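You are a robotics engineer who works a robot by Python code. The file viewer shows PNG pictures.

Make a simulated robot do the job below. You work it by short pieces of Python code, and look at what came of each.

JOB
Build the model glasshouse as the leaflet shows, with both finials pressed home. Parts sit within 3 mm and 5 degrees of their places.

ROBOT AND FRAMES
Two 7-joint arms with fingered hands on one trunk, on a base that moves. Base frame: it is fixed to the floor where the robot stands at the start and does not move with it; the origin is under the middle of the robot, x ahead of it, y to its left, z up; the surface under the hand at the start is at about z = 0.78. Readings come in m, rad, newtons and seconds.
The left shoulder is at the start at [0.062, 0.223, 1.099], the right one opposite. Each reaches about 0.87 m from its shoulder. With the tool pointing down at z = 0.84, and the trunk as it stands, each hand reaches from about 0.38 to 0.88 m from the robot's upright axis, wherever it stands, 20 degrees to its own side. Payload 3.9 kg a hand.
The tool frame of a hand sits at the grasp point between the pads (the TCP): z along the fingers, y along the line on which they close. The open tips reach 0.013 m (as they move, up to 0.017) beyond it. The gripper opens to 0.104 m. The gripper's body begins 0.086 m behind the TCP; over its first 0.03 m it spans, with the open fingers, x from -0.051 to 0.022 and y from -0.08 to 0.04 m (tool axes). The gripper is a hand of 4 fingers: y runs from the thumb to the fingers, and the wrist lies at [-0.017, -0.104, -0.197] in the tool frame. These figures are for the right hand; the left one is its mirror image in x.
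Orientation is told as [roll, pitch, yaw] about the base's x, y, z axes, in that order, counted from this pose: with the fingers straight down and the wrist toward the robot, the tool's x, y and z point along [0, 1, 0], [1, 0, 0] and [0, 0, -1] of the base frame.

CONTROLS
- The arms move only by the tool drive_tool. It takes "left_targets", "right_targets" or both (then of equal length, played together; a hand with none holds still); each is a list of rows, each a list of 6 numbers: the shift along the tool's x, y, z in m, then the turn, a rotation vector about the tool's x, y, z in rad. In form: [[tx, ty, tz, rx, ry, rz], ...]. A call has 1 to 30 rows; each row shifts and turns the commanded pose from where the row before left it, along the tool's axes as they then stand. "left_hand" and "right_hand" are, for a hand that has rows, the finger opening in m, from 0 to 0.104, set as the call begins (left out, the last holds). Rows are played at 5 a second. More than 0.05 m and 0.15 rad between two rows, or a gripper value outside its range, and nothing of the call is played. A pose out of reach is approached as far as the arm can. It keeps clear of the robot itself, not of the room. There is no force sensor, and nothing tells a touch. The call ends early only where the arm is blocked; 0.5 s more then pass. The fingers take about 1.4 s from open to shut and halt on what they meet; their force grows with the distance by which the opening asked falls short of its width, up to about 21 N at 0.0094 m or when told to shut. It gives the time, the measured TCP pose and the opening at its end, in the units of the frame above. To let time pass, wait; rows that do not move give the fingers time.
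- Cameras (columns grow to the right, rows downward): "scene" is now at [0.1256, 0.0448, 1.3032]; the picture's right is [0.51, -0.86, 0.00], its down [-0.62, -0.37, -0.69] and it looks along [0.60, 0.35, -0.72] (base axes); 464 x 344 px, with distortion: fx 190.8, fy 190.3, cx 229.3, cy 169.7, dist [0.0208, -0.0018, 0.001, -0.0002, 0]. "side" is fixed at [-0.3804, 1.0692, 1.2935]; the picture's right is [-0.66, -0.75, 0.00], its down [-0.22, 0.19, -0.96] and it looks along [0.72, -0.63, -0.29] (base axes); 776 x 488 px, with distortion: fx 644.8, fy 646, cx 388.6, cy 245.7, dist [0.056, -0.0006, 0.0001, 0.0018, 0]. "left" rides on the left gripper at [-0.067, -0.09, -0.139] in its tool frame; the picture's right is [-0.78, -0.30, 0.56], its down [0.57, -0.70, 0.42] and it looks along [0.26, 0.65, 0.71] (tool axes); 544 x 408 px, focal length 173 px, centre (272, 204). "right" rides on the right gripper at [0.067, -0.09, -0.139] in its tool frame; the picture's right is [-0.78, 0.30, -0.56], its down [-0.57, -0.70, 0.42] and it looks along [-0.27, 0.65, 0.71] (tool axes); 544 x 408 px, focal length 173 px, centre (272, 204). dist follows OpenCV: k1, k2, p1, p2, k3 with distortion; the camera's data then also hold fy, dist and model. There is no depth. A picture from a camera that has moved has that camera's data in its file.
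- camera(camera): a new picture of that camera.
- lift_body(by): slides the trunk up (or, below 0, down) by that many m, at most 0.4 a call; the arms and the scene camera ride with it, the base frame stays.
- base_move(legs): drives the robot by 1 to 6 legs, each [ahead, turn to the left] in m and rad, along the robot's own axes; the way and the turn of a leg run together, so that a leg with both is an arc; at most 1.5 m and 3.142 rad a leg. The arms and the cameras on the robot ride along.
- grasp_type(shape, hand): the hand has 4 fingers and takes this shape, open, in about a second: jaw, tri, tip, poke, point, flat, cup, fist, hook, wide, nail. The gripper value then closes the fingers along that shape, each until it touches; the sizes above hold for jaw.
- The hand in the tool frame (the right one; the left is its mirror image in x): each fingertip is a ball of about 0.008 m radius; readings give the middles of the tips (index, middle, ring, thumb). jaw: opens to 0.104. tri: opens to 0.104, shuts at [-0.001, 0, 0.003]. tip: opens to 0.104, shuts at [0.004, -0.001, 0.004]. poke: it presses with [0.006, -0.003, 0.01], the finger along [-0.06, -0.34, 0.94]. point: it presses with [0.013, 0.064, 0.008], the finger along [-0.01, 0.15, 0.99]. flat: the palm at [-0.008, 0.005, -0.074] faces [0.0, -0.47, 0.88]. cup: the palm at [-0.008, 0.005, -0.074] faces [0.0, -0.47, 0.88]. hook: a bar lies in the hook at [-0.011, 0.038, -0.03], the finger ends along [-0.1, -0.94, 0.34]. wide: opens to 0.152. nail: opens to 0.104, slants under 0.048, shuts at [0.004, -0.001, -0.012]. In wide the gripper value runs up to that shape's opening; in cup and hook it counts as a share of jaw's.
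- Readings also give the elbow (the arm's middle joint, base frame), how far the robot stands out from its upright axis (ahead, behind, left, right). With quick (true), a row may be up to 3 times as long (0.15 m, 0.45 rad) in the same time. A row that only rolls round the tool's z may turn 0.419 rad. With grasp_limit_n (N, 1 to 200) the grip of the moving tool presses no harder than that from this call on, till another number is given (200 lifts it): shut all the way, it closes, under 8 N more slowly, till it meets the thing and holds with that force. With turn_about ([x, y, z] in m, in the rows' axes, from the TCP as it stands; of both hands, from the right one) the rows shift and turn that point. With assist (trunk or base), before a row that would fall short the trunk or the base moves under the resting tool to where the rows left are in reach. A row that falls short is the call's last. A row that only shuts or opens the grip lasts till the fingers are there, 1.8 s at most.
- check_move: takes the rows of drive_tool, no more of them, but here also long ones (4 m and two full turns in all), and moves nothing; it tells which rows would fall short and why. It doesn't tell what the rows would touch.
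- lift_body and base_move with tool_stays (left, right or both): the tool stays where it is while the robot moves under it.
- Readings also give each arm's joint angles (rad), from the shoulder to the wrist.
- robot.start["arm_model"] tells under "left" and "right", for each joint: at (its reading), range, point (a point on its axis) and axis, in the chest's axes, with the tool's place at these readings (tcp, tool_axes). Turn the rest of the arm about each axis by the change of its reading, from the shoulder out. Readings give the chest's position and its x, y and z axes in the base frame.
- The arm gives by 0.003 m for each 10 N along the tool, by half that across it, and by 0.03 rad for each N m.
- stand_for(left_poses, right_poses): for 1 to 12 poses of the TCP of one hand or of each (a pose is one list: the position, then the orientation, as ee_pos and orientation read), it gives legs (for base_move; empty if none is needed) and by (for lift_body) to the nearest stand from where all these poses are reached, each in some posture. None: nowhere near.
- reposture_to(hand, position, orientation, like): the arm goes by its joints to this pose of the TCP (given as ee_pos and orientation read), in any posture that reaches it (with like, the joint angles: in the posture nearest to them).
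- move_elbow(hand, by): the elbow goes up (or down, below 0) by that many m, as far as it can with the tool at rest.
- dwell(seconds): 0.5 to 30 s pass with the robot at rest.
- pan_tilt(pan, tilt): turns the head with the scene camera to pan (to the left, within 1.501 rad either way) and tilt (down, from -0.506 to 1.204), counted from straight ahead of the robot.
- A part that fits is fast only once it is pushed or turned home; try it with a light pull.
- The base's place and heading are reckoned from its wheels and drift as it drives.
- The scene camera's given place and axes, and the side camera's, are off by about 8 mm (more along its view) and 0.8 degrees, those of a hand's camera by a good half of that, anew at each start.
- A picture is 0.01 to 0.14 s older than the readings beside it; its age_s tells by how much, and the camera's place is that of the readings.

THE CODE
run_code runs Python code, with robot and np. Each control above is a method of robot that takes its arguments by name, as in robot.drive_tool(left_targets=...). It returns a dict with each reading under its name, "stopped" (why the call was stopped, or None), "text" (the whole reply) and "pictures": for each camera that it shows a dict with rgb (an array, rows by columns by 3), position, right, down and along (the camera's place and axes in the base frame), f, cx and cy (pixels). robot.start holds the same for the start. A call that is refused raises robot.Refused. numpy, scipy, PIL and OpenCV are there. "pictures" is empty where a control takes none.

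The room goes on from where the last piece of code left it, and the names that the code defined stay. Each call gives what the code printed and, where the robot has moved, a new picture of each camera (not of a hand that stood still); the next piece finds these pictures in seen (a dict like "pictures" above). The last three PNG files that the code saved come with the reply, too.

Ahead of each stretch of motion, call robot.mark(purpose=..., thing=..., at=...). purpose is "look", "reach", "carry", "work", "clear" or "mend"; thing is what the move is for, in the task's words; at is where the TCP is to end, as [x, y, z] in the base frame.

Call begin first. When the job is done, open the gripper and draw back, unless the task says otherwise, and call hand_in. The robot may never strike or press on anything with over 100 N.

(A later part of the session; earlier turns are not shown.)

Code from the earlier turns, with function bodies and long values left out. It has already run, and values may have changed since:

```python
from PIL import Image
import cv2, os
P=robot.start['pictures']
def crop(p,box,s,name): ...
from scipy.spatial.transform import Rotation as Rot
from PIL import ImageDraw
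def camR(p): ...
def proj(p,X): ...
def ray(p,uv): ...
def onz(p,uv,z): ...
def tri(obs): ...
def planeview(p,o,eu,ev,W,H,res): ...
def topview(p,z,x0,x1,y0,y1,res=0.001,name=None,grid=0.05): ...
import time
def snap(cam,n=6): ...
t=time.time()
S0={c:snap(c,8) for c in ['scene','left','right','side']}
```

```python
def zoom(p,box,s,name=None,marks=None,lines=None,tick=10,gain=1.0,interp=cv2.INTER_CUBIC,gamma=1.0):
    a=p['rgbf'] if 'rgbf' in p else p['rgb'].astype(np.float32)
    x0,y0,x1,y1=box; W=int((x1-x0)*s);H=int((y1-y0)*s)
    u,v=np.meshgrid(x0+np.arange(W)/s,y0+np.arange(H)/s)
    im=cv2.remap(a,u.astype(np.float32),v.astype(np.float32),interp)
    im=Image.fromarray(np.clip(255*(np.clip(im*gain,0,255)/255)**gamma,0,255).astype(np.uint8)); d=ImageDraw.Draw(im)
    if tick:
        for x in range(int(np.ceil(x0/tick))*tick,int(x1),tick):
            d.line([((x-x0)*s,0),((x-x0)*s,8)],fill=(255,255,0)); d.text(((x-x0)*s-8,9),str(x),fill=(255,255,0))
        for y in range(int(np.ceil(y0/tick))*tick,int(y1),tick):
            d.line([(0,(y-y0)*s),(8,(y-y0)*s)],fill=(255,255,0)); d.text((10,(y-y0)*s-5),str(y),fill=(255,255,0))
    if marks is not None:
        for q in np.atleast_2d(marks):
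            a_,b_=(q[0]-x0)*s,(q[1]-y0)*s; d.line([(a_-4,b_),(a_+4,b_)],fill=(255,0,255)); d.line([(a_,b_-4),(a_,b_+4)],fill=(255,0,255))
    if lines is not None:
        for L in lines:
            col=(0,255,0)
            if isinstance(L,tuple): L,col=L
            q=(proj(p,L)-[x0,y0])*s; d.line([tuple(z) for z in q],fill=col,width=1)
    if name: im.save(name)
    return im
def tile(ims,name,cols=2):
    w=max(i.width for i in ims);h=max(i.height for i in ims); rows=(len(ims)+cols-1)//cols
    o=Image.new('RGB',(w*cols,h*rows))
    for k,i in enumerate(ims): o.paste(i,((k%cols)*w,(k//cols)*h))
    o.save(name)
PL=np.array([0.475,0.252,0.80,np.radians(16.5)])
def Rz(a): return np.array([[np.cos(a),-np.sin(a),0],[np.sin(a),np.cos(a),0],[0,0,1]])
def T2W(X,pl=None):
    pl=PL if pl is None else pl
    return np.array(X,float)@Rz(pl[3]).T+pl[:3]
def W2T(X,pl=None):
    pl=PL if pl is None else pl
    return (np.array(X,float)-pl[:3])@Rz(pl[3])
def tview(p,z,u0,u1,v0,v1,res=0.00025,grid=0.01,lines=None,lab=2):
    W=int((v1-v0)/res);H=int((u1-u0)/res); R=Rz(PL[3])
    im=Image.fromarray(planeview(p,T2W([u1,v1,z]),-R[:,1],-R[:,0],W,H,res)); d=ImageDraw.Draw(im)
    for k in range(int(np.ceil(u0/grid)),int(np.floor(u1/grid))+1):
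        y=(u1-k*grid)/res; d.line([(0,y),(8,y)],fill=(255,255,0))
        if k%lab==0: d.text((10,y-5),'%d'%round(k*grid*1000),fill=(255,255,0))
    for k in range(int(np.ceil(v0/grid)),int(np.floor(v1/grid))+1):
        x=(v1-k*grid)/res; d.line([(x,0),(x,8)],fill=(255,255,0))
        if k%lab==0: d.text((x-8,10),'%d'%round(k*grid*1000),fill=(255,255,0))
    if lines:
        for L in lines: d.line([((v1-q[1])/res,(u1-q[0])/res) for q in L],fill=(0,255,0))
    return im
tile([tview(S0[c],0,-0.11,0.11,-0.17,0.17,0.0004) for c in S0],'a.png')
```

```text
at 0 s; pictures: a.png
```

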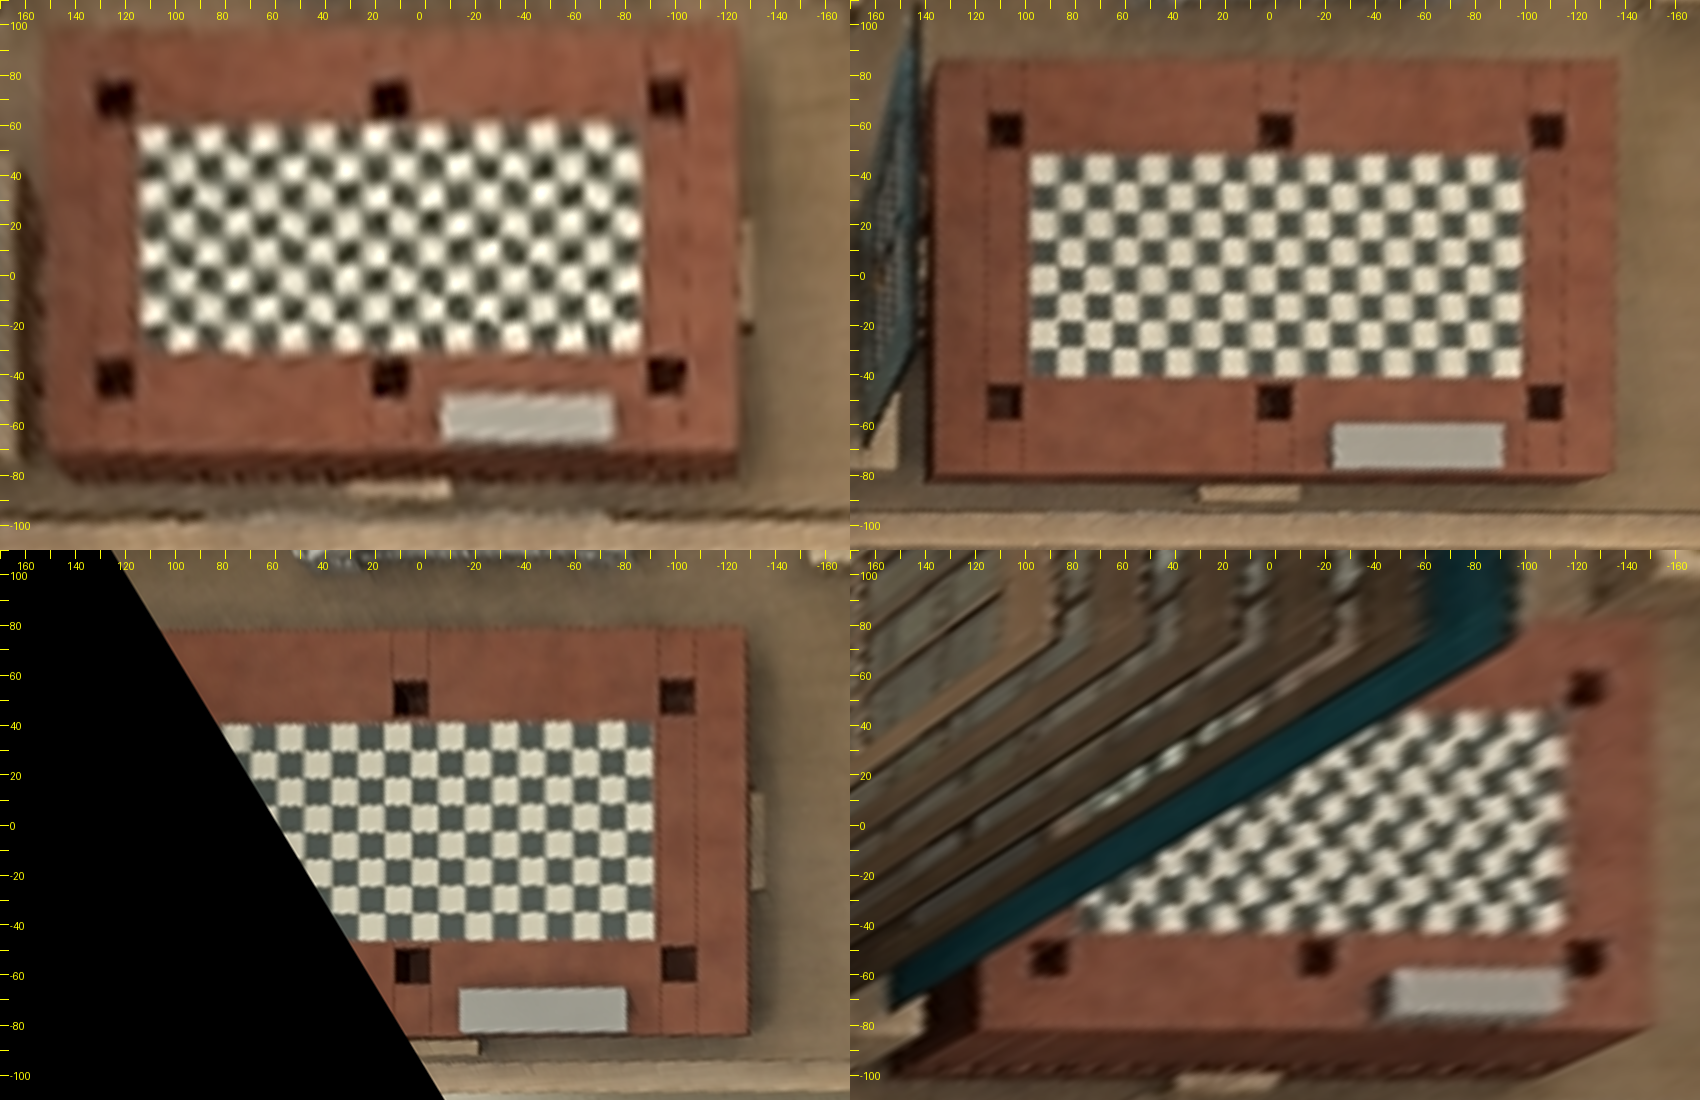

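```python
from scipy.optimize import least_squares
CK=np.array([0.0111,0.0109])  # square size along u, v
def gray(p): return (p['rgbf'] if 'rgbf' in p else p['rgb'].astype(np.float32)).mean(2).astype(np.float32)
def find_corners(p,shift=(0,0),search=0.004,thr=0.8,zc=0.0,half=0.0045):
    res=0.00025; R=Rz(PL[3]); U=0.065;V=0.12
    q=dict(p); q['rgb']=gray(p)
    im=planeview(q,T2W([U+shift[0],V+shift[1],zc]),-R[:,1],-R[:,0],int(2*V/res),int(2*U/res),res)
    h=int(half/res); g=np.arange(-h,h+1)
    t=np.tanh(g/3.0)[:,None]*np.tanh(g/3.0)[None,:]; t=t.astype(np.float32)
    C=cv2.matchTemplate(im,t,cv2.TM_CCOEFF_NORMED); s=int(search/res); out=[]
    for i in range(-3,4):
        for j in range(-8,9):
            sg=1 if (i+j)%2 else -1
            r0=int(round((U-i*CK[0])/res))-h;c0=int(round((V-j*CK[1])/res))-h
            w=sg*C[r0-s:r0+s+1,c0-s:c0+s+1]
            a,b=np.unravel_index(np.argmax(w),w.shape)
            if w[a,b]<thr or a in(0,2*s) or b in(0,2*s): continue
            patch=im[r0-s+a:r0-s+a+2*h+1,c0-s+b:c0-s+b+2*h+1]
            if patch.min()<=0 or patch.std()<8: continue
            da=0.5*(w[a-1,b]-w[a+1,b])/(w[a-1,b]-2*w[a,b]+w[a+1,b]); db=0.5*(w[a,b-1]-w[a,b+1])/(w[a,b-1]-2*w[a,b]+w[a,b+1])
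            u=U+shift[0]-(r0-s+a+da+h)*res; v=V+shift[1]-(c0-s+b+db+h)*res
            uv=proj(p,T2W([u,v,zc]))[0]
            out.append([i,j,uv[0],uv[1],w[a,b],u-i*CK[0],v-j*CK[1]])
    return np.array(out).reshape(-1,7)
sh={'scene':(0.0145,0.012),'left':(0.0035,-0.0005),'right':(-0.0025,0.005),'side':(0.001,-0.017)}
for c in S0:
    S0[c]['cam']=c
    k=find_corners(S0[c],sh[c],thr=0.7); S0[c]['ck']=k; print(c,len(k),k[:,4].mean(),k[:,5:].mean(0),k[:,5:].std(0))
tile([zoom(S0['left'],(320,100,500,240),4,marks=S0['left']['ck'][:,2:4]),zoom(S0['right'],(0,150,180,290),4,marks=S0['right']['ck'][:,2:4]),
zoom(S0['scene'],(180,150,280,220),7,marks=S0['scene']['ck'][:,2:4]),zoom(S0['side'],(390,270,490,350),7,marks=S0['side']['ck'][:,2:4])],'a.png')
```

```text
scene 119 0.908627287179482 [0.0149 0.0141] [0.0005 0.001 ]
left 119 0.955591228328833 [ 0.0036 -0.0002] [0.0003 0.0002]
right 90 0.985006269481447 [-0.0025  0.0059] [0.0007 0.0007]
side 87 0.9006474792272195 [ 0.0012 -0.0174] [0.0007 0.0008]
at 0 s; pictures: a.png
```

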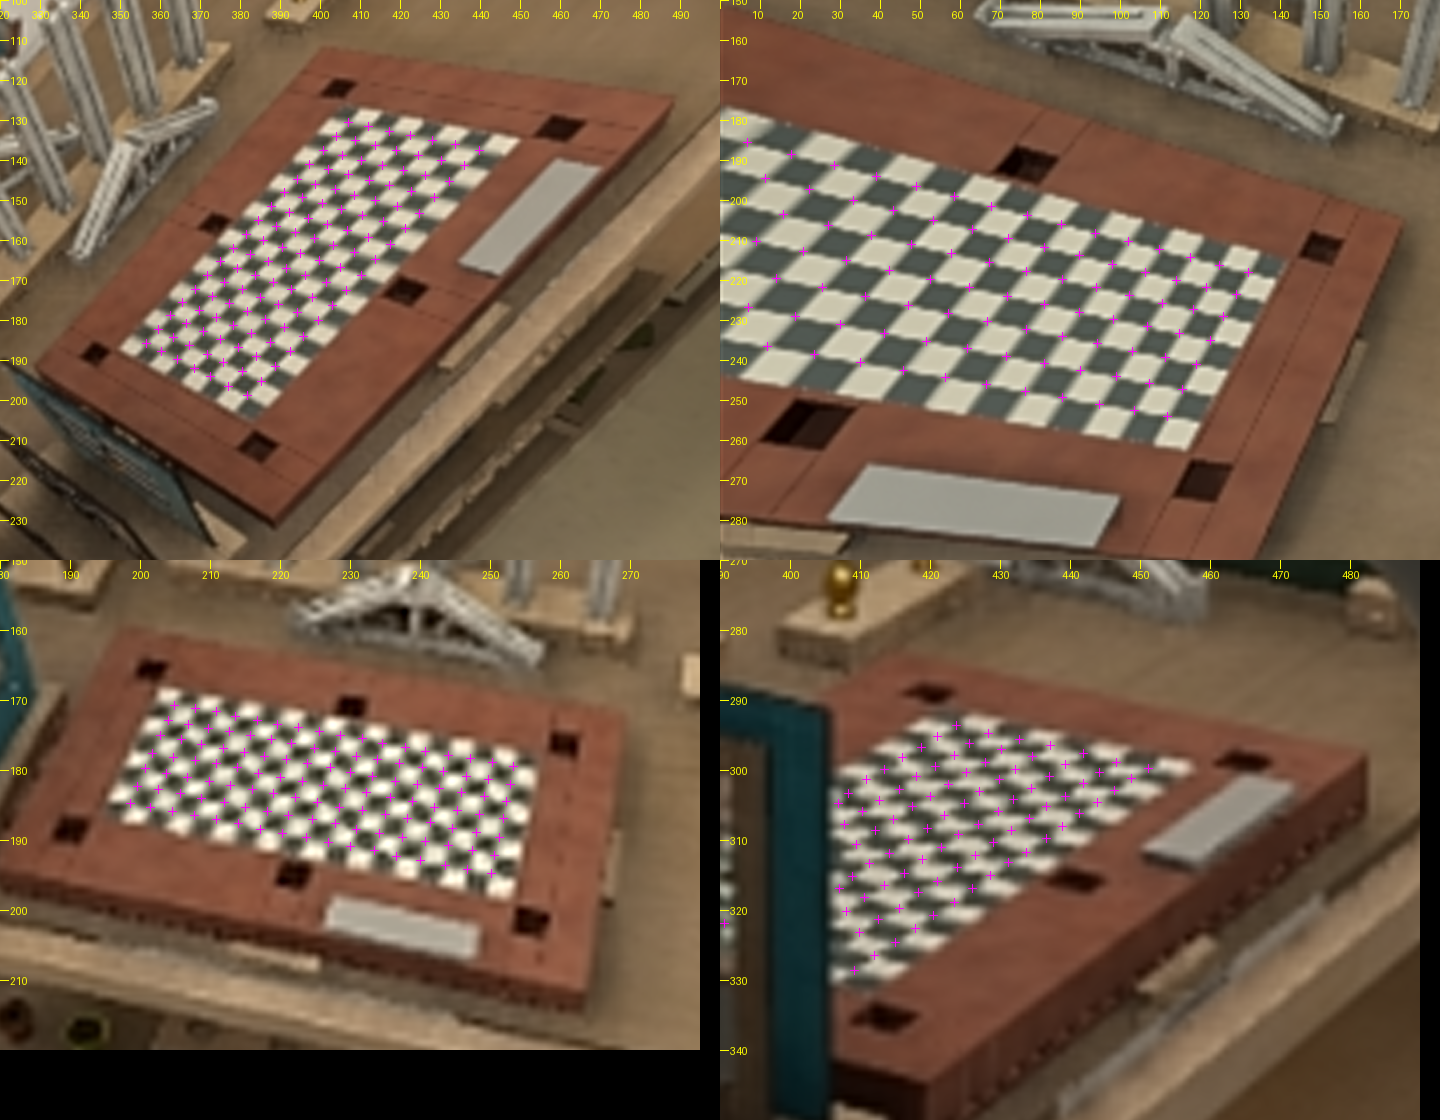

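```python
zoom(S0['side'],(190,210,420,420),7,'a.png')
zoom(S0['left'],(245,55,420,305),6,'b.png')
zoom(S0['scene'],(110,105,340,240),7,'c.png')
```

```text
at 0 s; pictures: a.png, b.png, c.png
```

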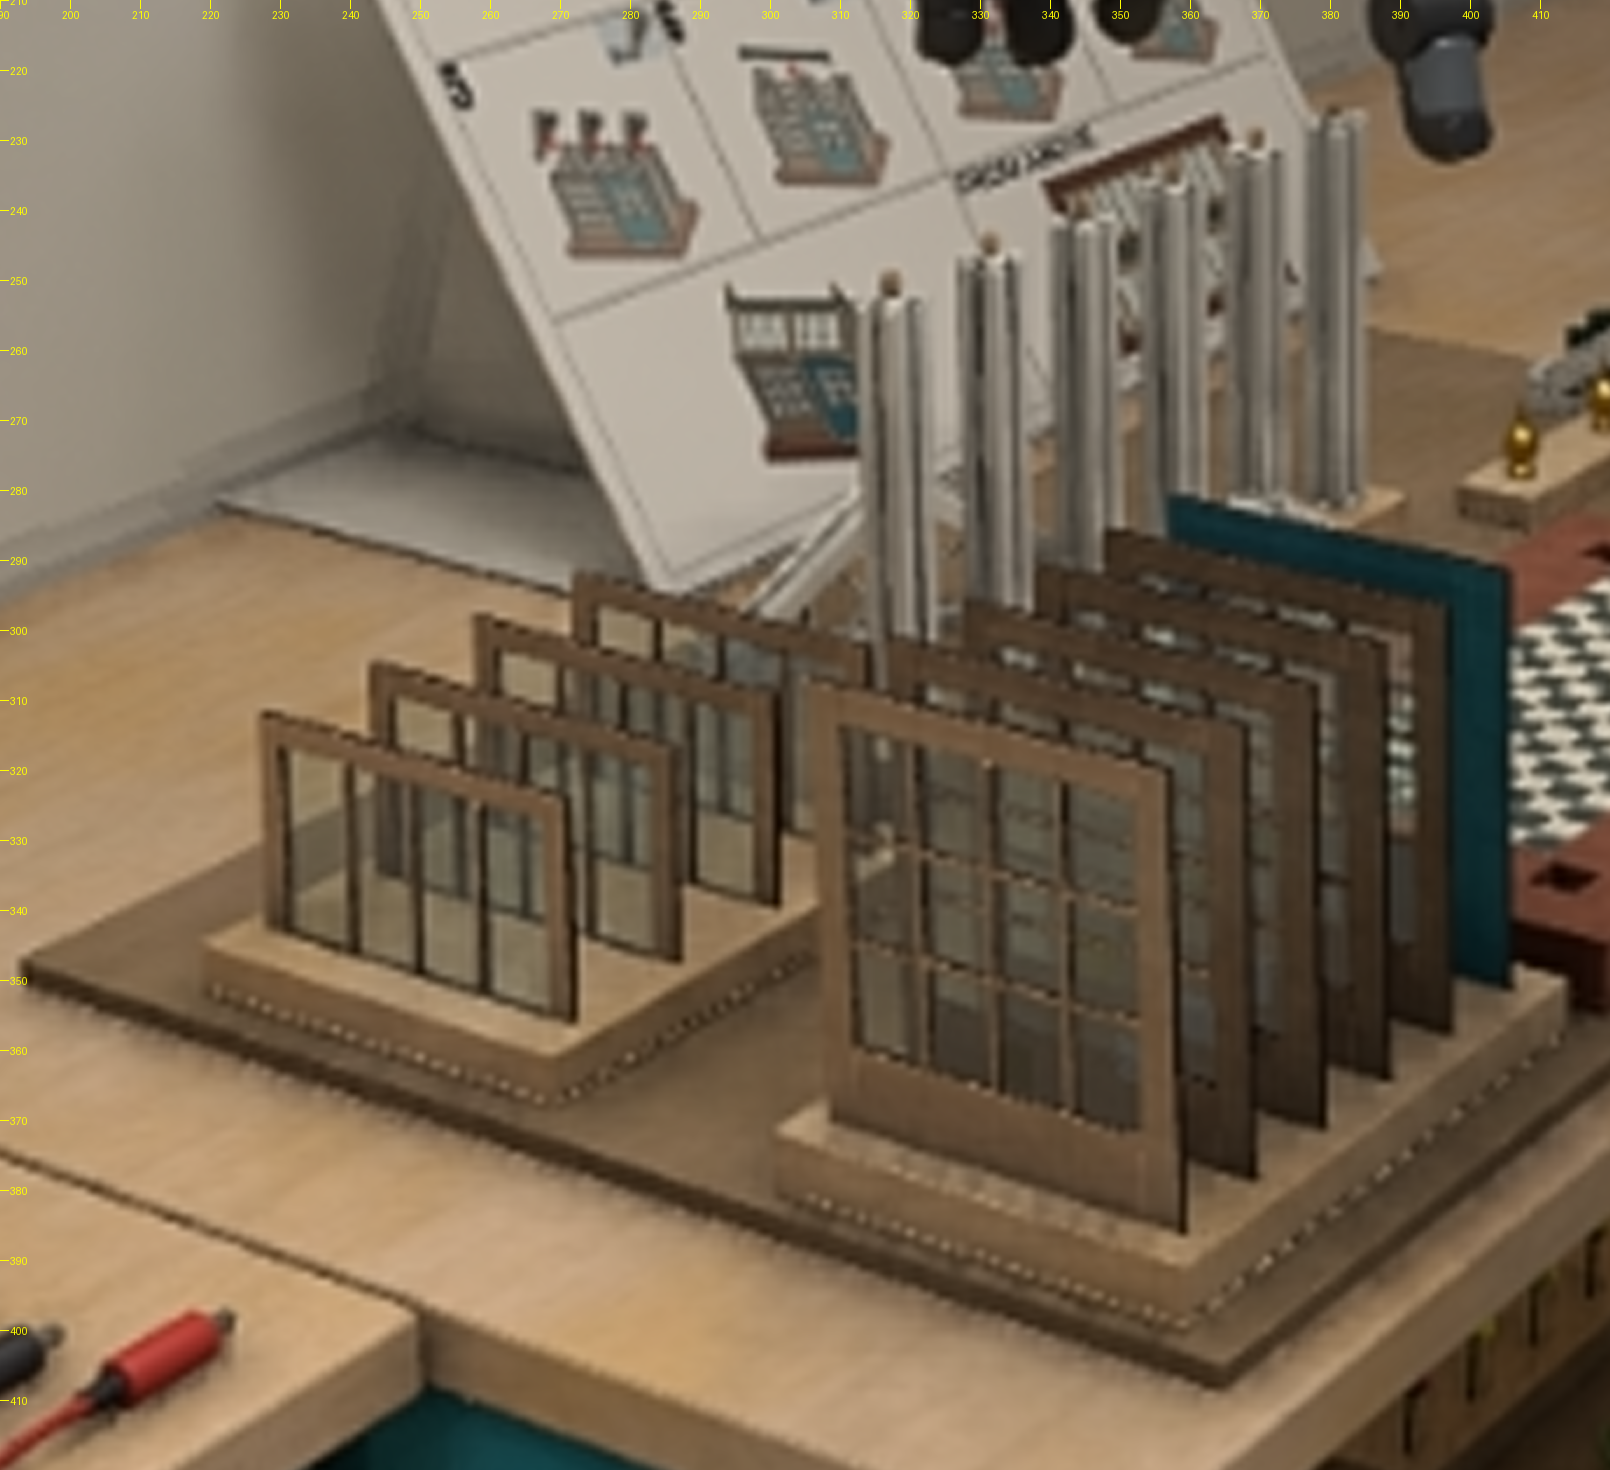

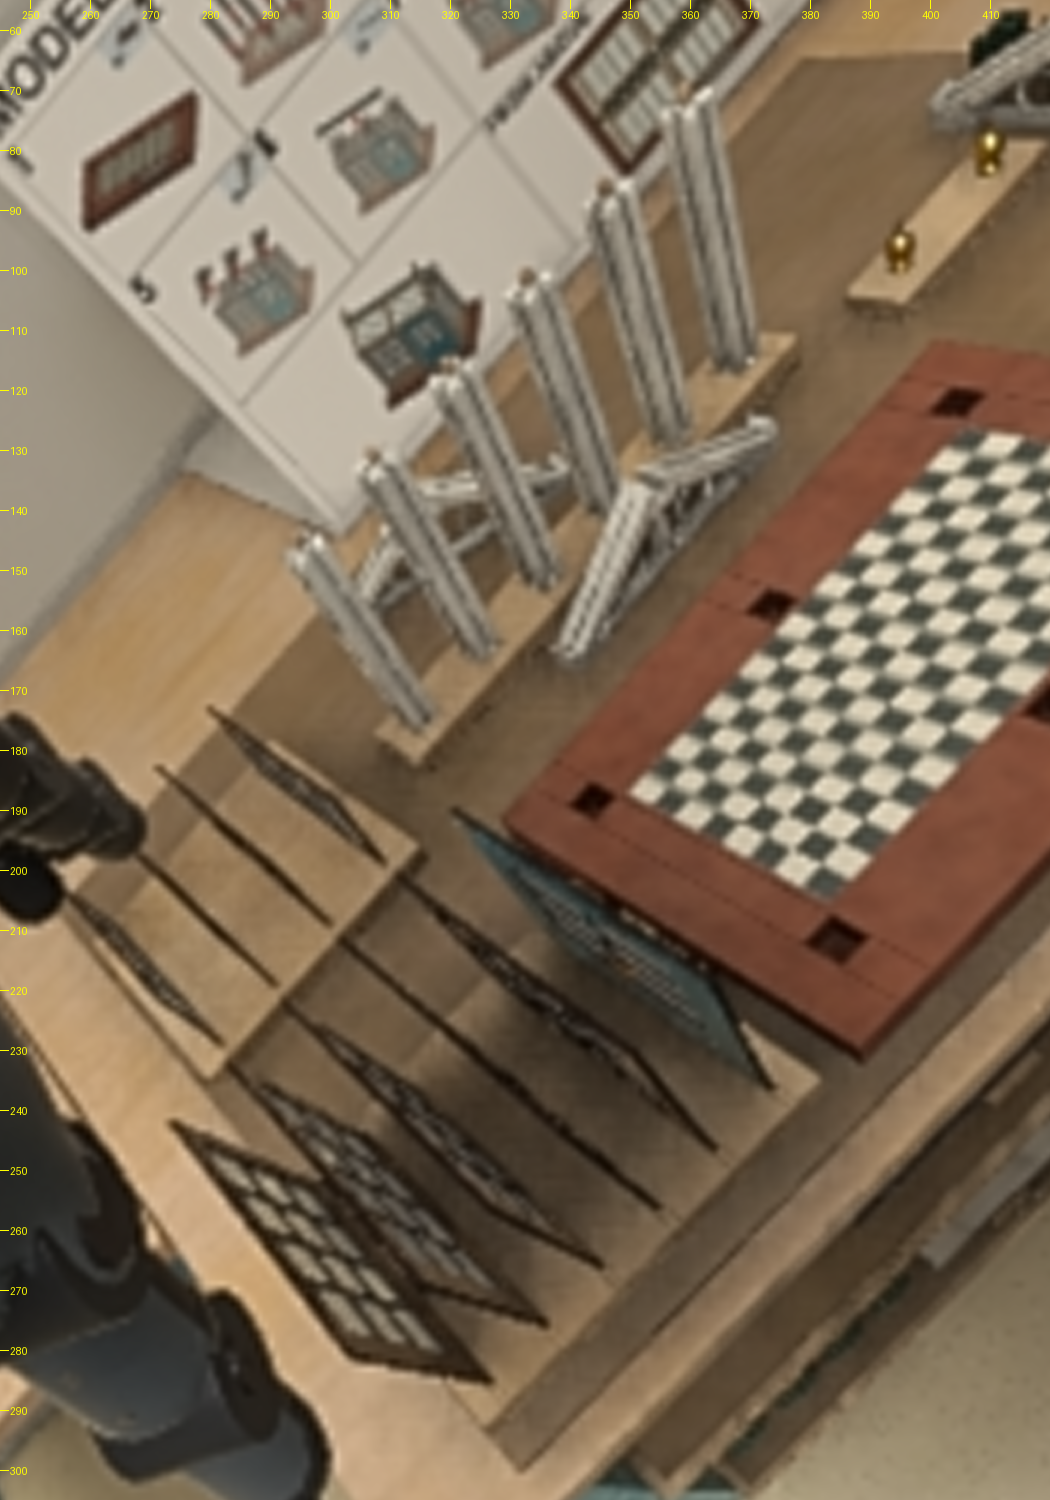

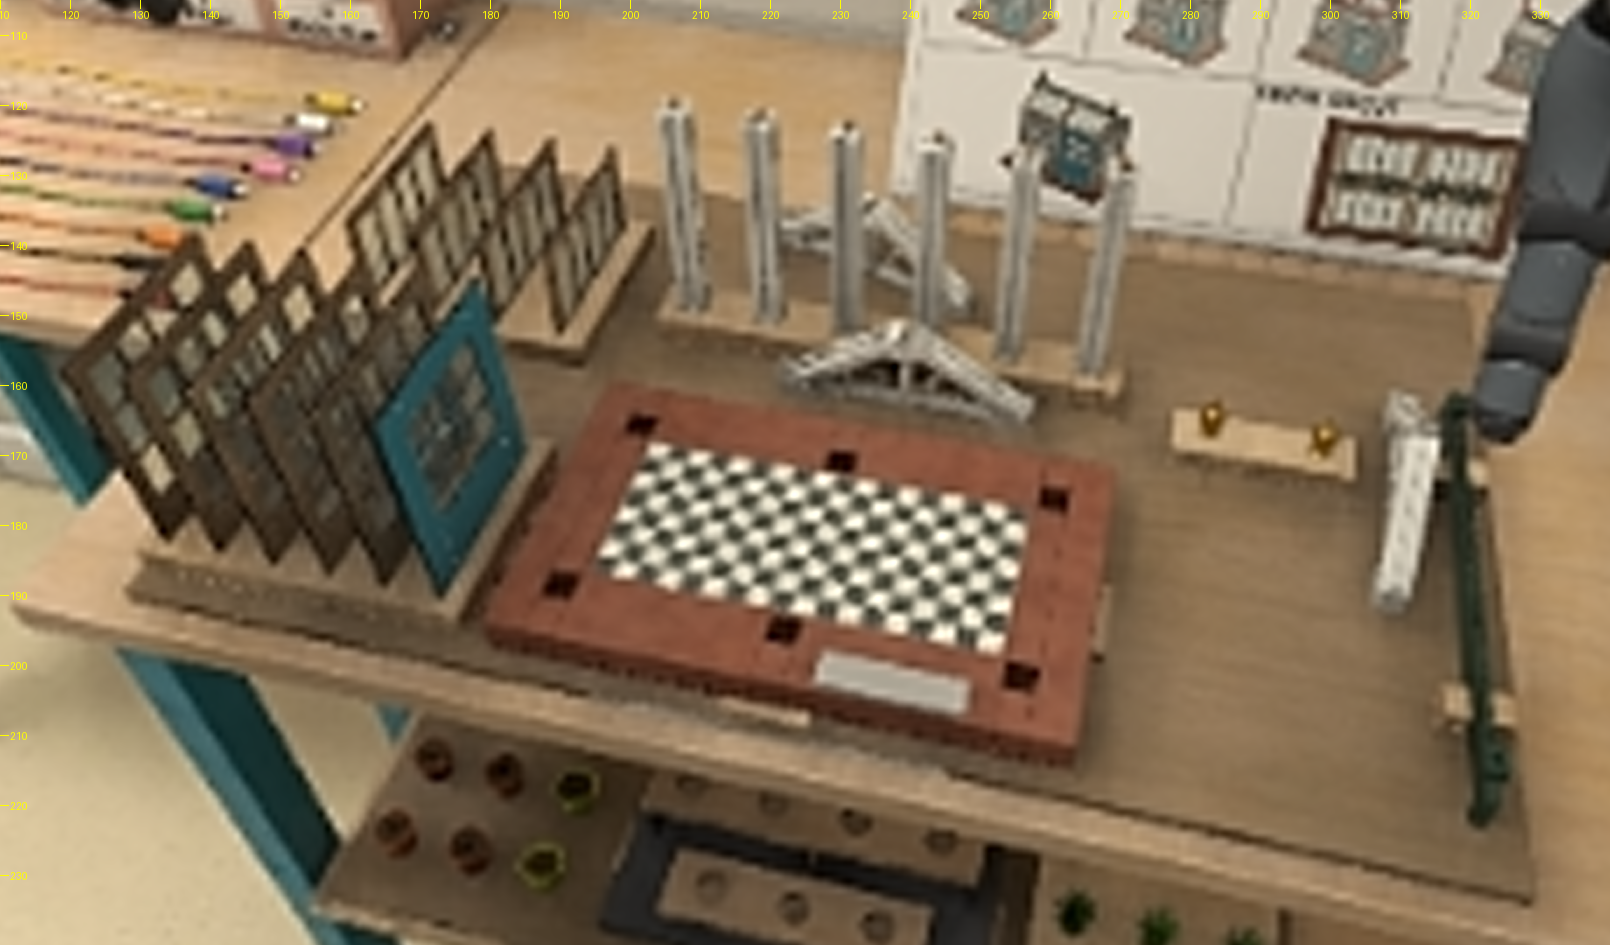

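```python
zoom(S0['right'],(0,35,260,200),6,'a.png')
zoom(S0['left'],(370,35,544,125),9,'b.png')
zoom(S0['side'],(390,235,500,310),13,'c.png')
```

```text
at 0 s; pictures: a.png, b.png, c.png
```

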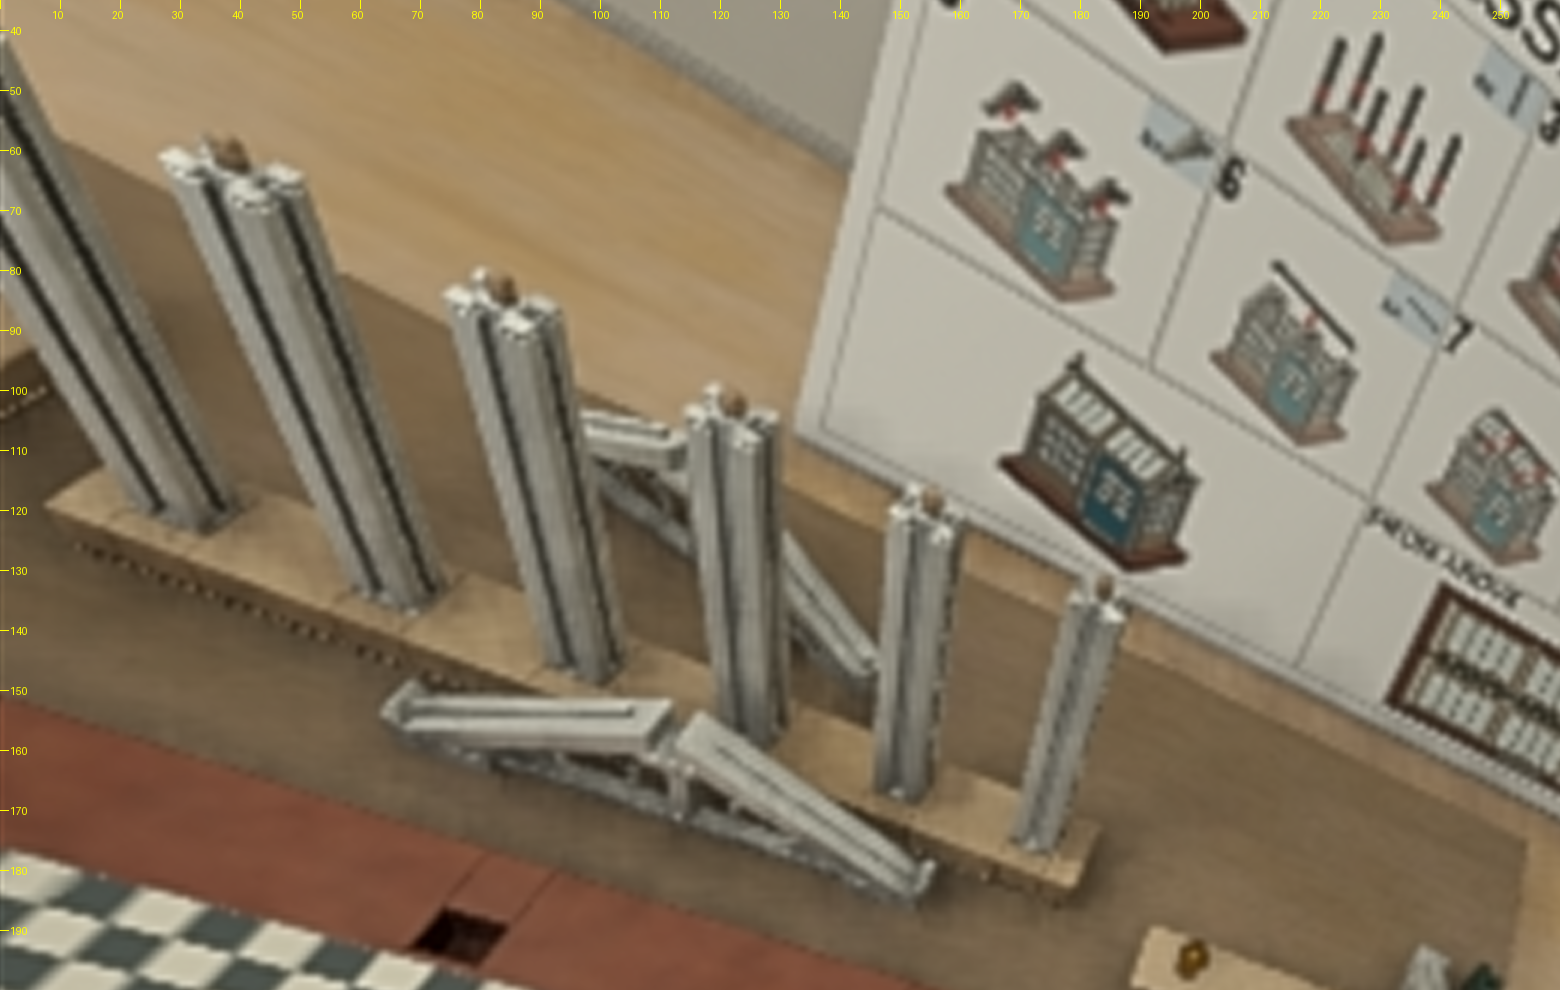

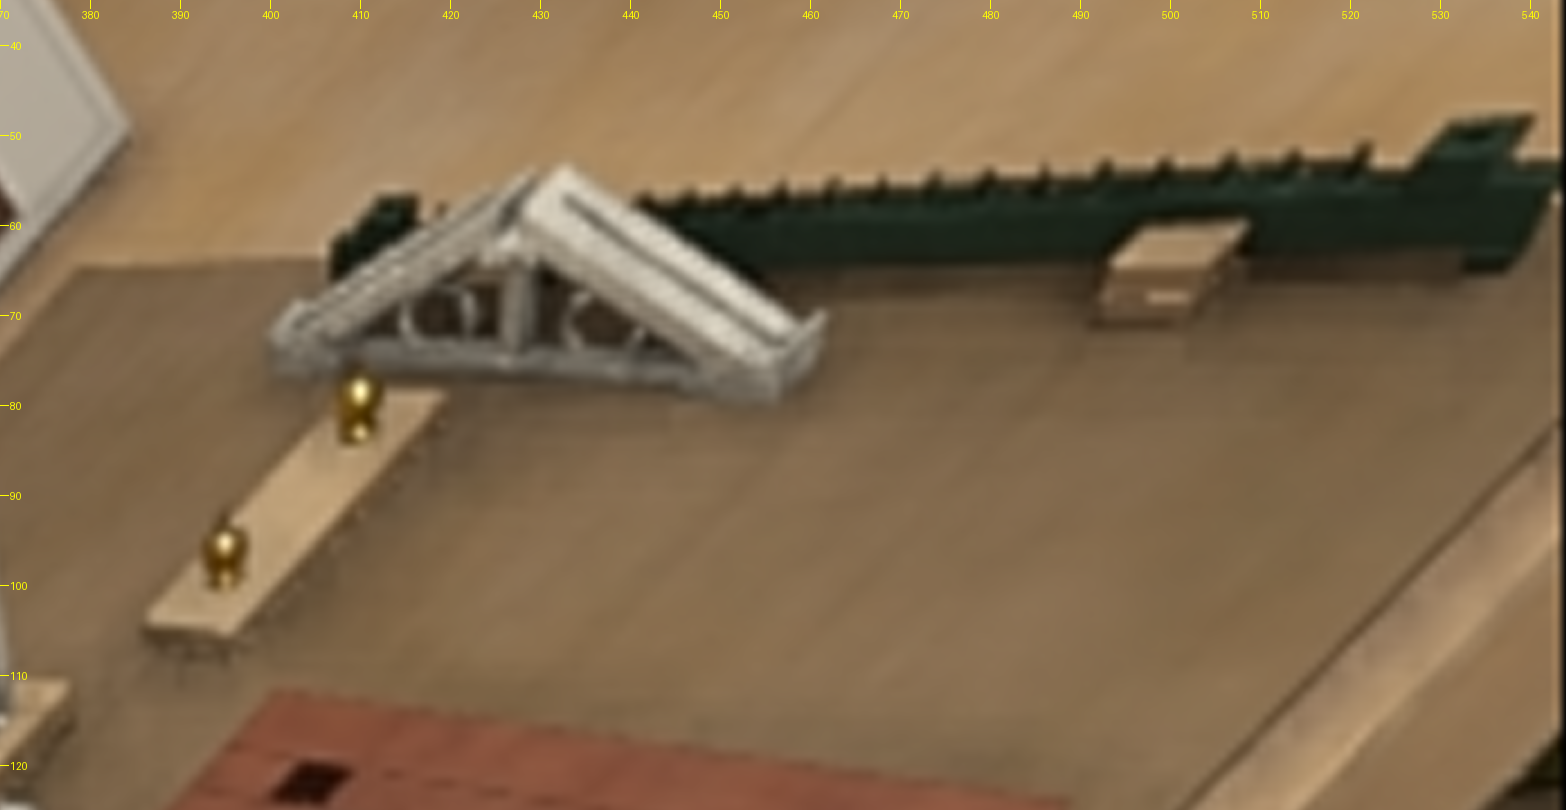

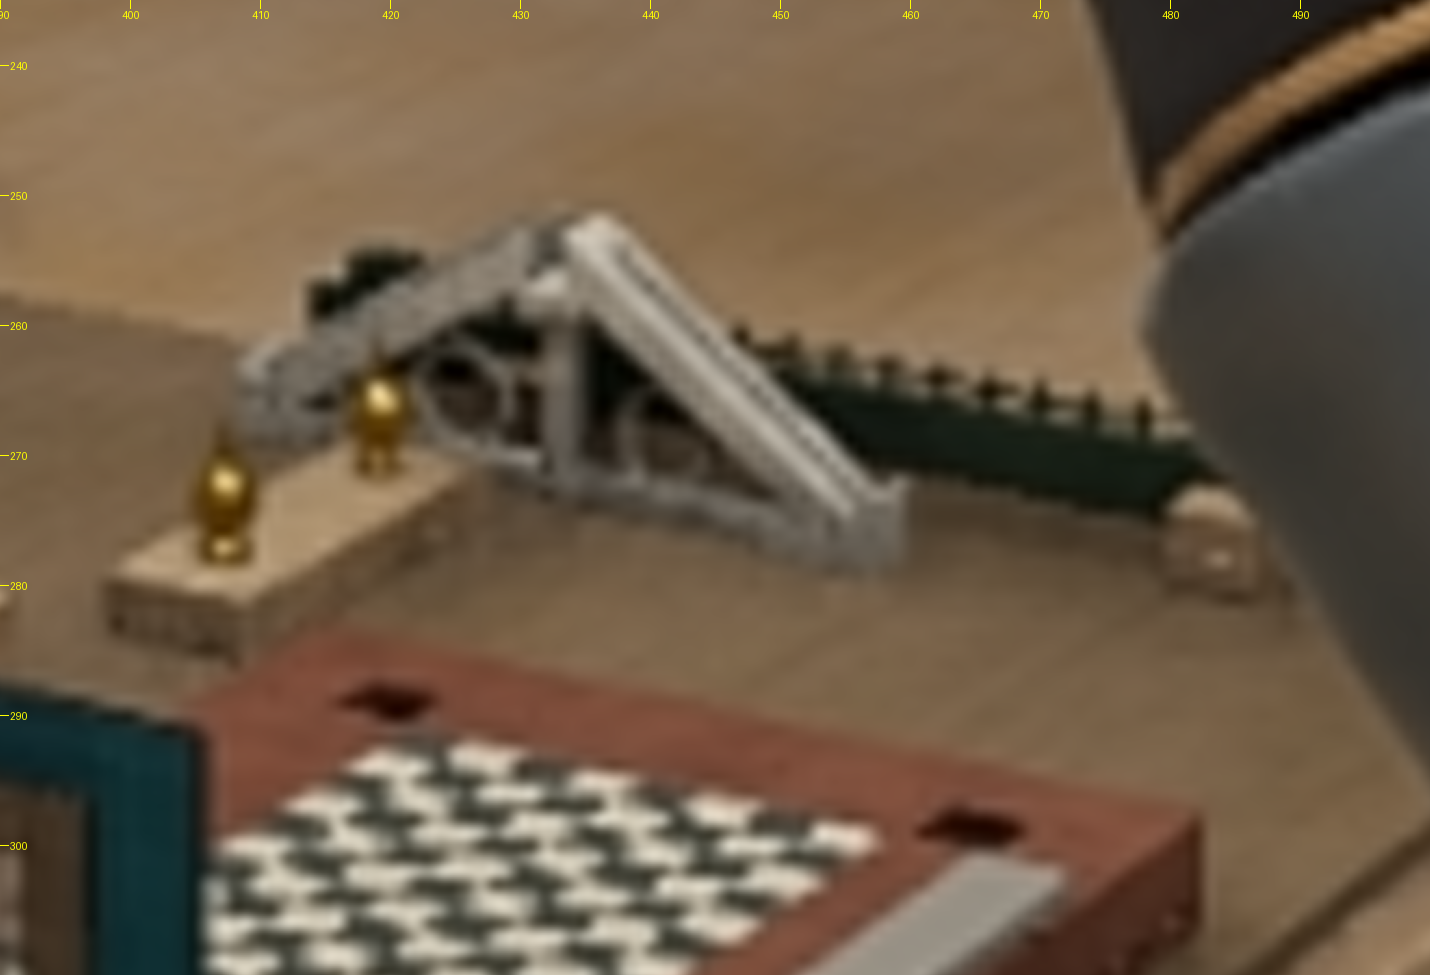

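```python
def zz(x0,y0,s,d): return {k:(x0+v[0]/s,y0+v[1]/s) for k,v in d.items()}
S0['side']['pts']=zz(190,210,7,dict(p1=(891,283),p2=(990,243),p4=(1171,173),p5=(1255,138),p6=(1334,110),dtf=(1168,495),dtn=(1510,567),dbn=(1512,988),w1tf=(807,683),w1tn=(1169,768),w1bn=(1186,1233),r1tf=(261,710),r1tn=(564,796),r1bn=(575,1021),r4tf=(573,571),r3tf=(475,614),r2tf=(370,661),r3bn=(780,906),r2bn=(681,961),mfl=(1222,1365),lbl=(657,598),w2bn=(1256,1180),w3bn=(1326,1128),w4bn=(1391,1079),w5bn=(1452,1033)))
S0['side']['pts'].update(zz(390,235,13,dict(f1=(225,492),f2=(379,407),cfr=(1200,815))))
S0['left']['pts']=zz(245,55,6,dict(p1=(302,540),p2=(371,459),p3=(447,369),p4=(527,277),p5=(604,189),p6=(681,90),dtf=(455,811),dbn=(773,1088),w1tf=(172,1123),w1tn=(345,1365),w1bn=(490,1382),r4tf=(209,709),r3tf=(158,767),r3bn=(330,923),r2bn=(277,986),r1bn=(222,1043),f1=(899,248),f2=(989,152),mfl=(522,1470),mbr=(803,60),lbl=(340,533),w2bn=(547,1326),w3bn=(602,1267),w4bn=(660,1209),w5bn=(717,1149)))
S0['left']['pts'].update(zz(320,100,4,dict(cfr=(673,97))))
S0['scene']['pts']=zz(110,105,7,dict(p1=(673,104),p2=(760,114),p3=(847,126),p4=(938,138),p6=(1127,163),dtf=(477,280),dtn=(374,426),dbn=(440,593),w1tf=(196,236),w1tn=(63,375),w1bn=(168,540),r4tf=(611,146),r3tf=(550,138),r2tf=(490,130),r1tf=(429,121),r1tn=(349,215),f1=(1212,415),f2=(1324,437),mbr=(1468,297),w2bn=(220,551),w3bn=(274,563),w4bn=(330,574),w5bn=(385,585)))
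S0['right']['pts']=zz(0,35,6,dict(p2=(230,153),p3=(502,289),p4=(735,406),p5=(932,499),p6=(1103,589),f1=(1192,957),mbr=(1530,841),lbl=(795,435)))
VIEWS=[S0[c] for c in S0]
for v in VIEWS: v['nom']=(np.array(v['position'],float),camR(v),v['f'],v['cx'],v['cy'],v.get('fy',v['f']))
CAMS=['scene','left','right','side']
CAL={c:np.zeros(9) for c in CAMS}   # shift(3) in camera axes, rotvec(3), df,dcx,dcy
def apply(v,cal=None,dv=None):
    cal=CAL[v['cam']] if cal is None else cal
    dv=v.get('dv',np.zeros(6)) if dv is None else dv
    pos,R,f,cx,cy,fy=v['nom']
    R2=Rot.from_rotvec(cal[3:6]+dv[3:]).as_matrix().T@R
    q={'position':pos+(cal[:3]+dv[:3])@R,'right':R2[0],'down':R2[1],'along':R2[2],'f':f+cal[6],'fy':fy+cal[6],'cx':cx+cal[7],'cy':cy+cal[8]}
    if 'dist' in v: q['dist']=v['dist']
    return q
PTS={}
def bundle(views,vs=(0.0006,0.002),verbose=True):
    global PL,CK
    names=sorted({k for v in views for k in v.get('pts',{})}); names=[k for k in names if sum(k in v.get('pts',{}) for v in views)>1]
    X0=np.array([W2T(tri([(apply(v),v['pts'][k]) for v in views if k in v.get('pts',{})])[0]) for k in names]).reshape(-1,3)
    nv=len(views)
    x0=np.r_[PL,CK,np.concatenate([CAL[c] for c in CAMS]),np.concatenate([v.get('dv',np.zeros(6)) for v in views]),X0.ravel()]
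    def unpack(x): return x[:4],x[4:6],{c:x[6+9*i:15+9*i] for i,c in enumerate(CAMS)},x[42:42+6*nv].reshape(nv,6),x[42+6*nv:].reshape(-1,3)
    def res(x,split=False):
        pl,ck,cal,dvs,X=unpack(x); out=[];info=[]
        for v,dv in zip(views,dvs):
            q=apply(v,cal[v['cam']],dv); k=v['ck']
            e=proj(q,T2W(np.c_[k[:,0]*ck[0],k[:,1]*ck[1],np.zeros(len(k))],pl))-k[:,2:4] if len(k) else np.zeros((0,2))
            out.append(e.ravel()/0.2)
            ids=[i for i,n in enumerate(names) if n in v.get('pts',{})]
            e2=proj(q,T2W(X[ids],pl))-np.array([v['pts'][names[i]] for i in ids]) if ids else np.zeros((0,2))
            out.append(e2.ravel()/0.4); info.append((e,e2,[names[i] for i in ids]))
            s=0.01 if v['cam']=='side' else 1
            out.append(dv[:3]/vs[0]/s); out.append(dv[3:]/vs[1]/s)
        for c in CAMS:
            s=0.55 if c in('left','right') else 1
            out+= [cal[c][:3]/(np.array([0.005,0.005,0.008])*s),cal[c][3:6]/(0.009*s),[cal[c][6]/(0.3 if s<1 else 0.5)],(cal[c][7:9]+0.25)/0.4]
        return info if split else np.concatenate(out)
    r=least_squares(res,x0,loss='soft_l1',f_scale=2.0,x_scale='jac')
    pl,ck,cal,dvs,X=unpack(r.x); PL=pl.copy();CK=ck.copy()
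    for c in CAMS: CAL[c]=cal[c].copy()
    for v,dv in zip(views,dvs): v['dv']=dv.copy(); v.update(apply(v))
    for n,x in zip(names,X): PTS[n]=x
    if verbose:
        cov=np.linalg.pinv(r.jac.T@r.jac); sd=np.sqrt(np.diag(cov))
        print('PL',PL,np.degrees(PL[3]),'sd',sd[:4],'CK',CK*1000)
        for i,c in enumerate(CAMS): print(c,CAL[c],'sd',sd[6+9*i:9+9*i])
        for v,(e,e2,nn) in zip(views,res(r.x,True)):
            print(v['cam'],len(e),'rms %.2f'%(np.sqrt((e**2).mean()) if len(e) else 0),'dv',np.round(v['dv']*1000,1),[(n,np.round(a,1).tolist()) for n,a in zip(nn,e2) if np.abs(a).max()>0.7])
bundle(VIEWS)
for k,v in PTS.items(): print(k,np.round(v*1000,1))
```

```text
PL [0.4681 0.2572 0.8104 0.2909] 16.670060719104356 sd [0.0031 0.0021 0.0037 0.003 ] CK [10.6603 10.5969]
scene [ 0.0067  0.0028  0.008  -0.0094 -0.0101  0.003   0.1999 -0.476  -0.351 ] sd [0.003  0.0026 0.0034]
left [ 0.0008  0.0008 -0.0023 -0.0035  0.0009 -0.0019 -0.0806 -0.1817 -0.526 ] sd [0.0021 0.0021 0.0029]
right [ 0.0001 -0.0005 -0.0047  0.0014 -0.0026  0.0048  0.0347 -0.4238 -0.2338] sd [0.0023 0.0021 0.0033]
side [-0.0063  0.0003  0.0012  0.0006 -0.001  -0.0048 -0.0204 -0.2099 -0.2553] sd [0.0038 0.0029 0.0065]
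scene 119 rms 0.06 dv [ 0.1  0.   0.  -0.4 -0.4  0.1] [('w1tn', [-0.7, -0.5])]
left 119 rms 0.06 dv [ 0.   0.  -0.  -0.5  0.1 -0.3] [('p6', [0.5, 0.9])]
right 90 rms 0.07 dv [ 0.  -0.  -0.1  0.2 -0.4  0.7] []
side 87 rms 0.22 dv [-0.  0.  0.  0. -0. -0.] []
cfr [ -79.1 -132.5   -1.1]
dbn [-69.  158.7  -4.7]
dtf [ 28.6 161.5 103.2]
dtn [-68.3 161.  104.7]
f1 [ 124.6 -174.8    1.8]
f2 [ 124.4 -229.4    1.3]
lbl [313.   32.5 -25.1]
mbr [ 279.3 -315.5  -21.5]
mfl [-89.7 314.4 -23.6]
p1 [155.5 109.4 123.5]
p2 [156.1  66.2 123.6]
p3 [156.7  22.2 122.9]
p4 [156.  -22.8 123.3]
p5 [156.1 -66.3 123.9]
p6 [ 156.  -110.8  123.7]
r1bn [114.7 290.   -7.6]
r1tf [215.3 288.4  49.5]
r1tn [117.  287.6  49.5]
r2bn [113.4 252.6  -6.9]
r2tf [215.8 250.2  49.3]
r3bn [114.4 213.9  -7.4]
r3tf [215.  212.4  49.7]
r4tf [214.9 174.8  49.7]
w1bn [-68.9 298.6  -5.6]
w1tf [ 28.7 302.4 102.2]
w1tn [-69.4 303.6 104.9]
w2bn [-69.2 270.8  -5.5]
w3bn [-69.3 242.6  -5.2]
w4bn [-69.4 214.4  -5.2]
w5bn [-69.2 186.4  -5.2]
at 0 s; pictures: none, as the robot has not moved
```

```python
AM=robot.start['arm_model']
R0=np.array([[0,1,0],[1,0,0],[0,0,-1.]]).T
def ori2R(o): return Rot.from_euler('xyz',o).as_matrix()@R0
def R2ori(R): return Rot.from_matrix(R@R0.T).as_euler('xyz')
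def fk(h,q,full=False):
    m=AM[h]; R=np.eye(3);t=np.zeros(3); pts=[];axs=[]
    for i in range(7):
        a=np.array(m['axis'][i]);a=a/np.linalg.norm(a);p=np.array(m['point'][i])
        pts.append(R@p+t);axs.append(R@a)
        Ri=Rot.from_rotvec(a*(q[i]-m['at'][i])).as_matrix()
        t=R@(p-Ri@p)+t; R=R@Ri
    pos=R@np.array(m['tcp'])+t; Rt=R@np.array(m['tool_axes']).T
    return (pos,Rt,np.array(pts),np.array(axs)) if full else (pos,Rt)
def ik(h,pos,R,q0,it=60,center=0.3):
    rg=np.array(AM[h]['range']); mid=rg.mean(1); hw=(rg[:,1]-rg[:,0])/2; q=np.array(q0,float)
    for k in range(it):
        p,Rt,pts,axs=fk(h,q,True)
        e=np.r_[pos-p,0.3*Rot.from_matrix(R@Rt.T).as_rotvec()]
        J=np.r_[np.cross(axs,p-pts).T,0.3*axs.T]
        Ji=J.T@np.linalg.inv(J@J.T+1e-4*np.eye(6))
        s=(q-mid)/hw
        dq=Ji@e+(np.eye(7)-np.linalg.pinv(J)@J)@(-center*s**5/hw)*(k<it-8)
        n=np.abs(dq).max(); 
        if n>0.3: dq*=0.3/n
        q=np.clip(q+dq,rg[:,0],rg[:,1])
    p,Rt=fk(h,q); err=np.linalg.norm(pos-p)+0.3*np.linalg.norm(Rot.from_matrix(R@Rt.T).as_rotvec())
    return q,err,np.min(np.minimum(q-rg[:,0],rg[:,1]-q))
def RT(yaw=0,pitch=0,roll=0):  # tool rotation in the plate frame, degrees
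    return ori2R(np.radians([roll,pitch,yaw]))
def poseW(x,R): return T2W(np.array(x)/1000.),Rz(PL[3])@R
keys={'p1':([156,110,110],0),'p6':([156,-110,110],0),'p6up':([156,-110,170],0),'sNL':([-52,105,110],0),'sNR':([-52,-105,110],0),'sNLup':([-52,105,240],0),'sNRup':([-52,-105,240],0),'sFRup':([52,-105,240],0),
'w1':([-20,300,95],-90),'w1up':([-20,300,240],-90),'w6':([-20,160,95],-90),'endR':([0,-105,110],-90),'endRup':([0,-105,240],-90),'t2':([215,30,10],0),'t3':([100,-270,10],-90),'ridge':([70,-300,0],-90),'r1':([165,290,45],-90),'fin':([125,-230,0],0)}
for h in ['left','right']:
  for dz in [0,0.12,0.25]:
    out=[]
    for k,(x,yaw) in keys.items():
        if h=='right' and yaw: yaw=90
        p,R=poseW(x,RT(yaw)); q,e,m=ik(h,p-np.array([0,0,1.0968+dz]),R,AM[h]['at'])
        out.append('%s:%s'%(k,'%.2f'%m if e<0.002 else 'X'))
    print(h,dz,' '.join(out))
```

```text
left 0 p1:0.52 p6:X p6up:X sNL:X sNR:X sNLup:X sNRup:0.08 sFRup:0.09 w1:0.34 w1up:0.13 w6:0.50 endR:0.35 endRup:0.45 t2:0.84 t3:0.90 ridge:0.94 r1:0.20 fin:0.59
left 0.12 p1:0.62 p6:0.70 p6up:0.64 sNL:X sNR:0.13 sNLup:X sNRup:X sFRup:0.02 w1:0.50 w1up:0.31 w6:0.55 endR:0.42 endRup:0.36 t2:1.02 t3:0.89 ridge:0.85 r1:X fin:0.74
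left 0.25 p1:0.90 p6:0.88 p6up:0.78 sNL:0.28 sNR:0.46 sNLup:X sNRup:0.13 sFRup:0.37 w1:0.59 w1up:0.48 w6:0.75 endR:0.65 endRup:0.42 t2:0.93 t3:0.33 ridge:0.53 r1:X fin:0.61
right 0 p1:X p6:0.56 p6up:0.56 sNL:0.27 sNR:0.74 sNLup:0.37 sNRup:0.70 sFRup:0.76 w1:X w1up:X w6:X endR:X endRup:X t2:X t3:X ridge:X r1:X fin:0.73
right 0.12 p1:X p6:0.44 p6up:0.52 sNL:0.11 sNR:0.73 sNLup:0.28 sNRup:0.74 sFRup:0.83 w1:X w1up:X w6:X endR:X endRup:X t2:X t3:X ridge:X r1:X fin:0.71
right 0.25 p1:X p6:X p6up:0.30 sNL:X sNR:0.49 sNLup:0.11 sNRup:0.73 sFRup:0.70 w1:X w1up:X w6:X endR:X endRup:X t2:X t3:X ridge:X r1:X fin:X
at 0 s; pictures: none, as the robot has not moved
```

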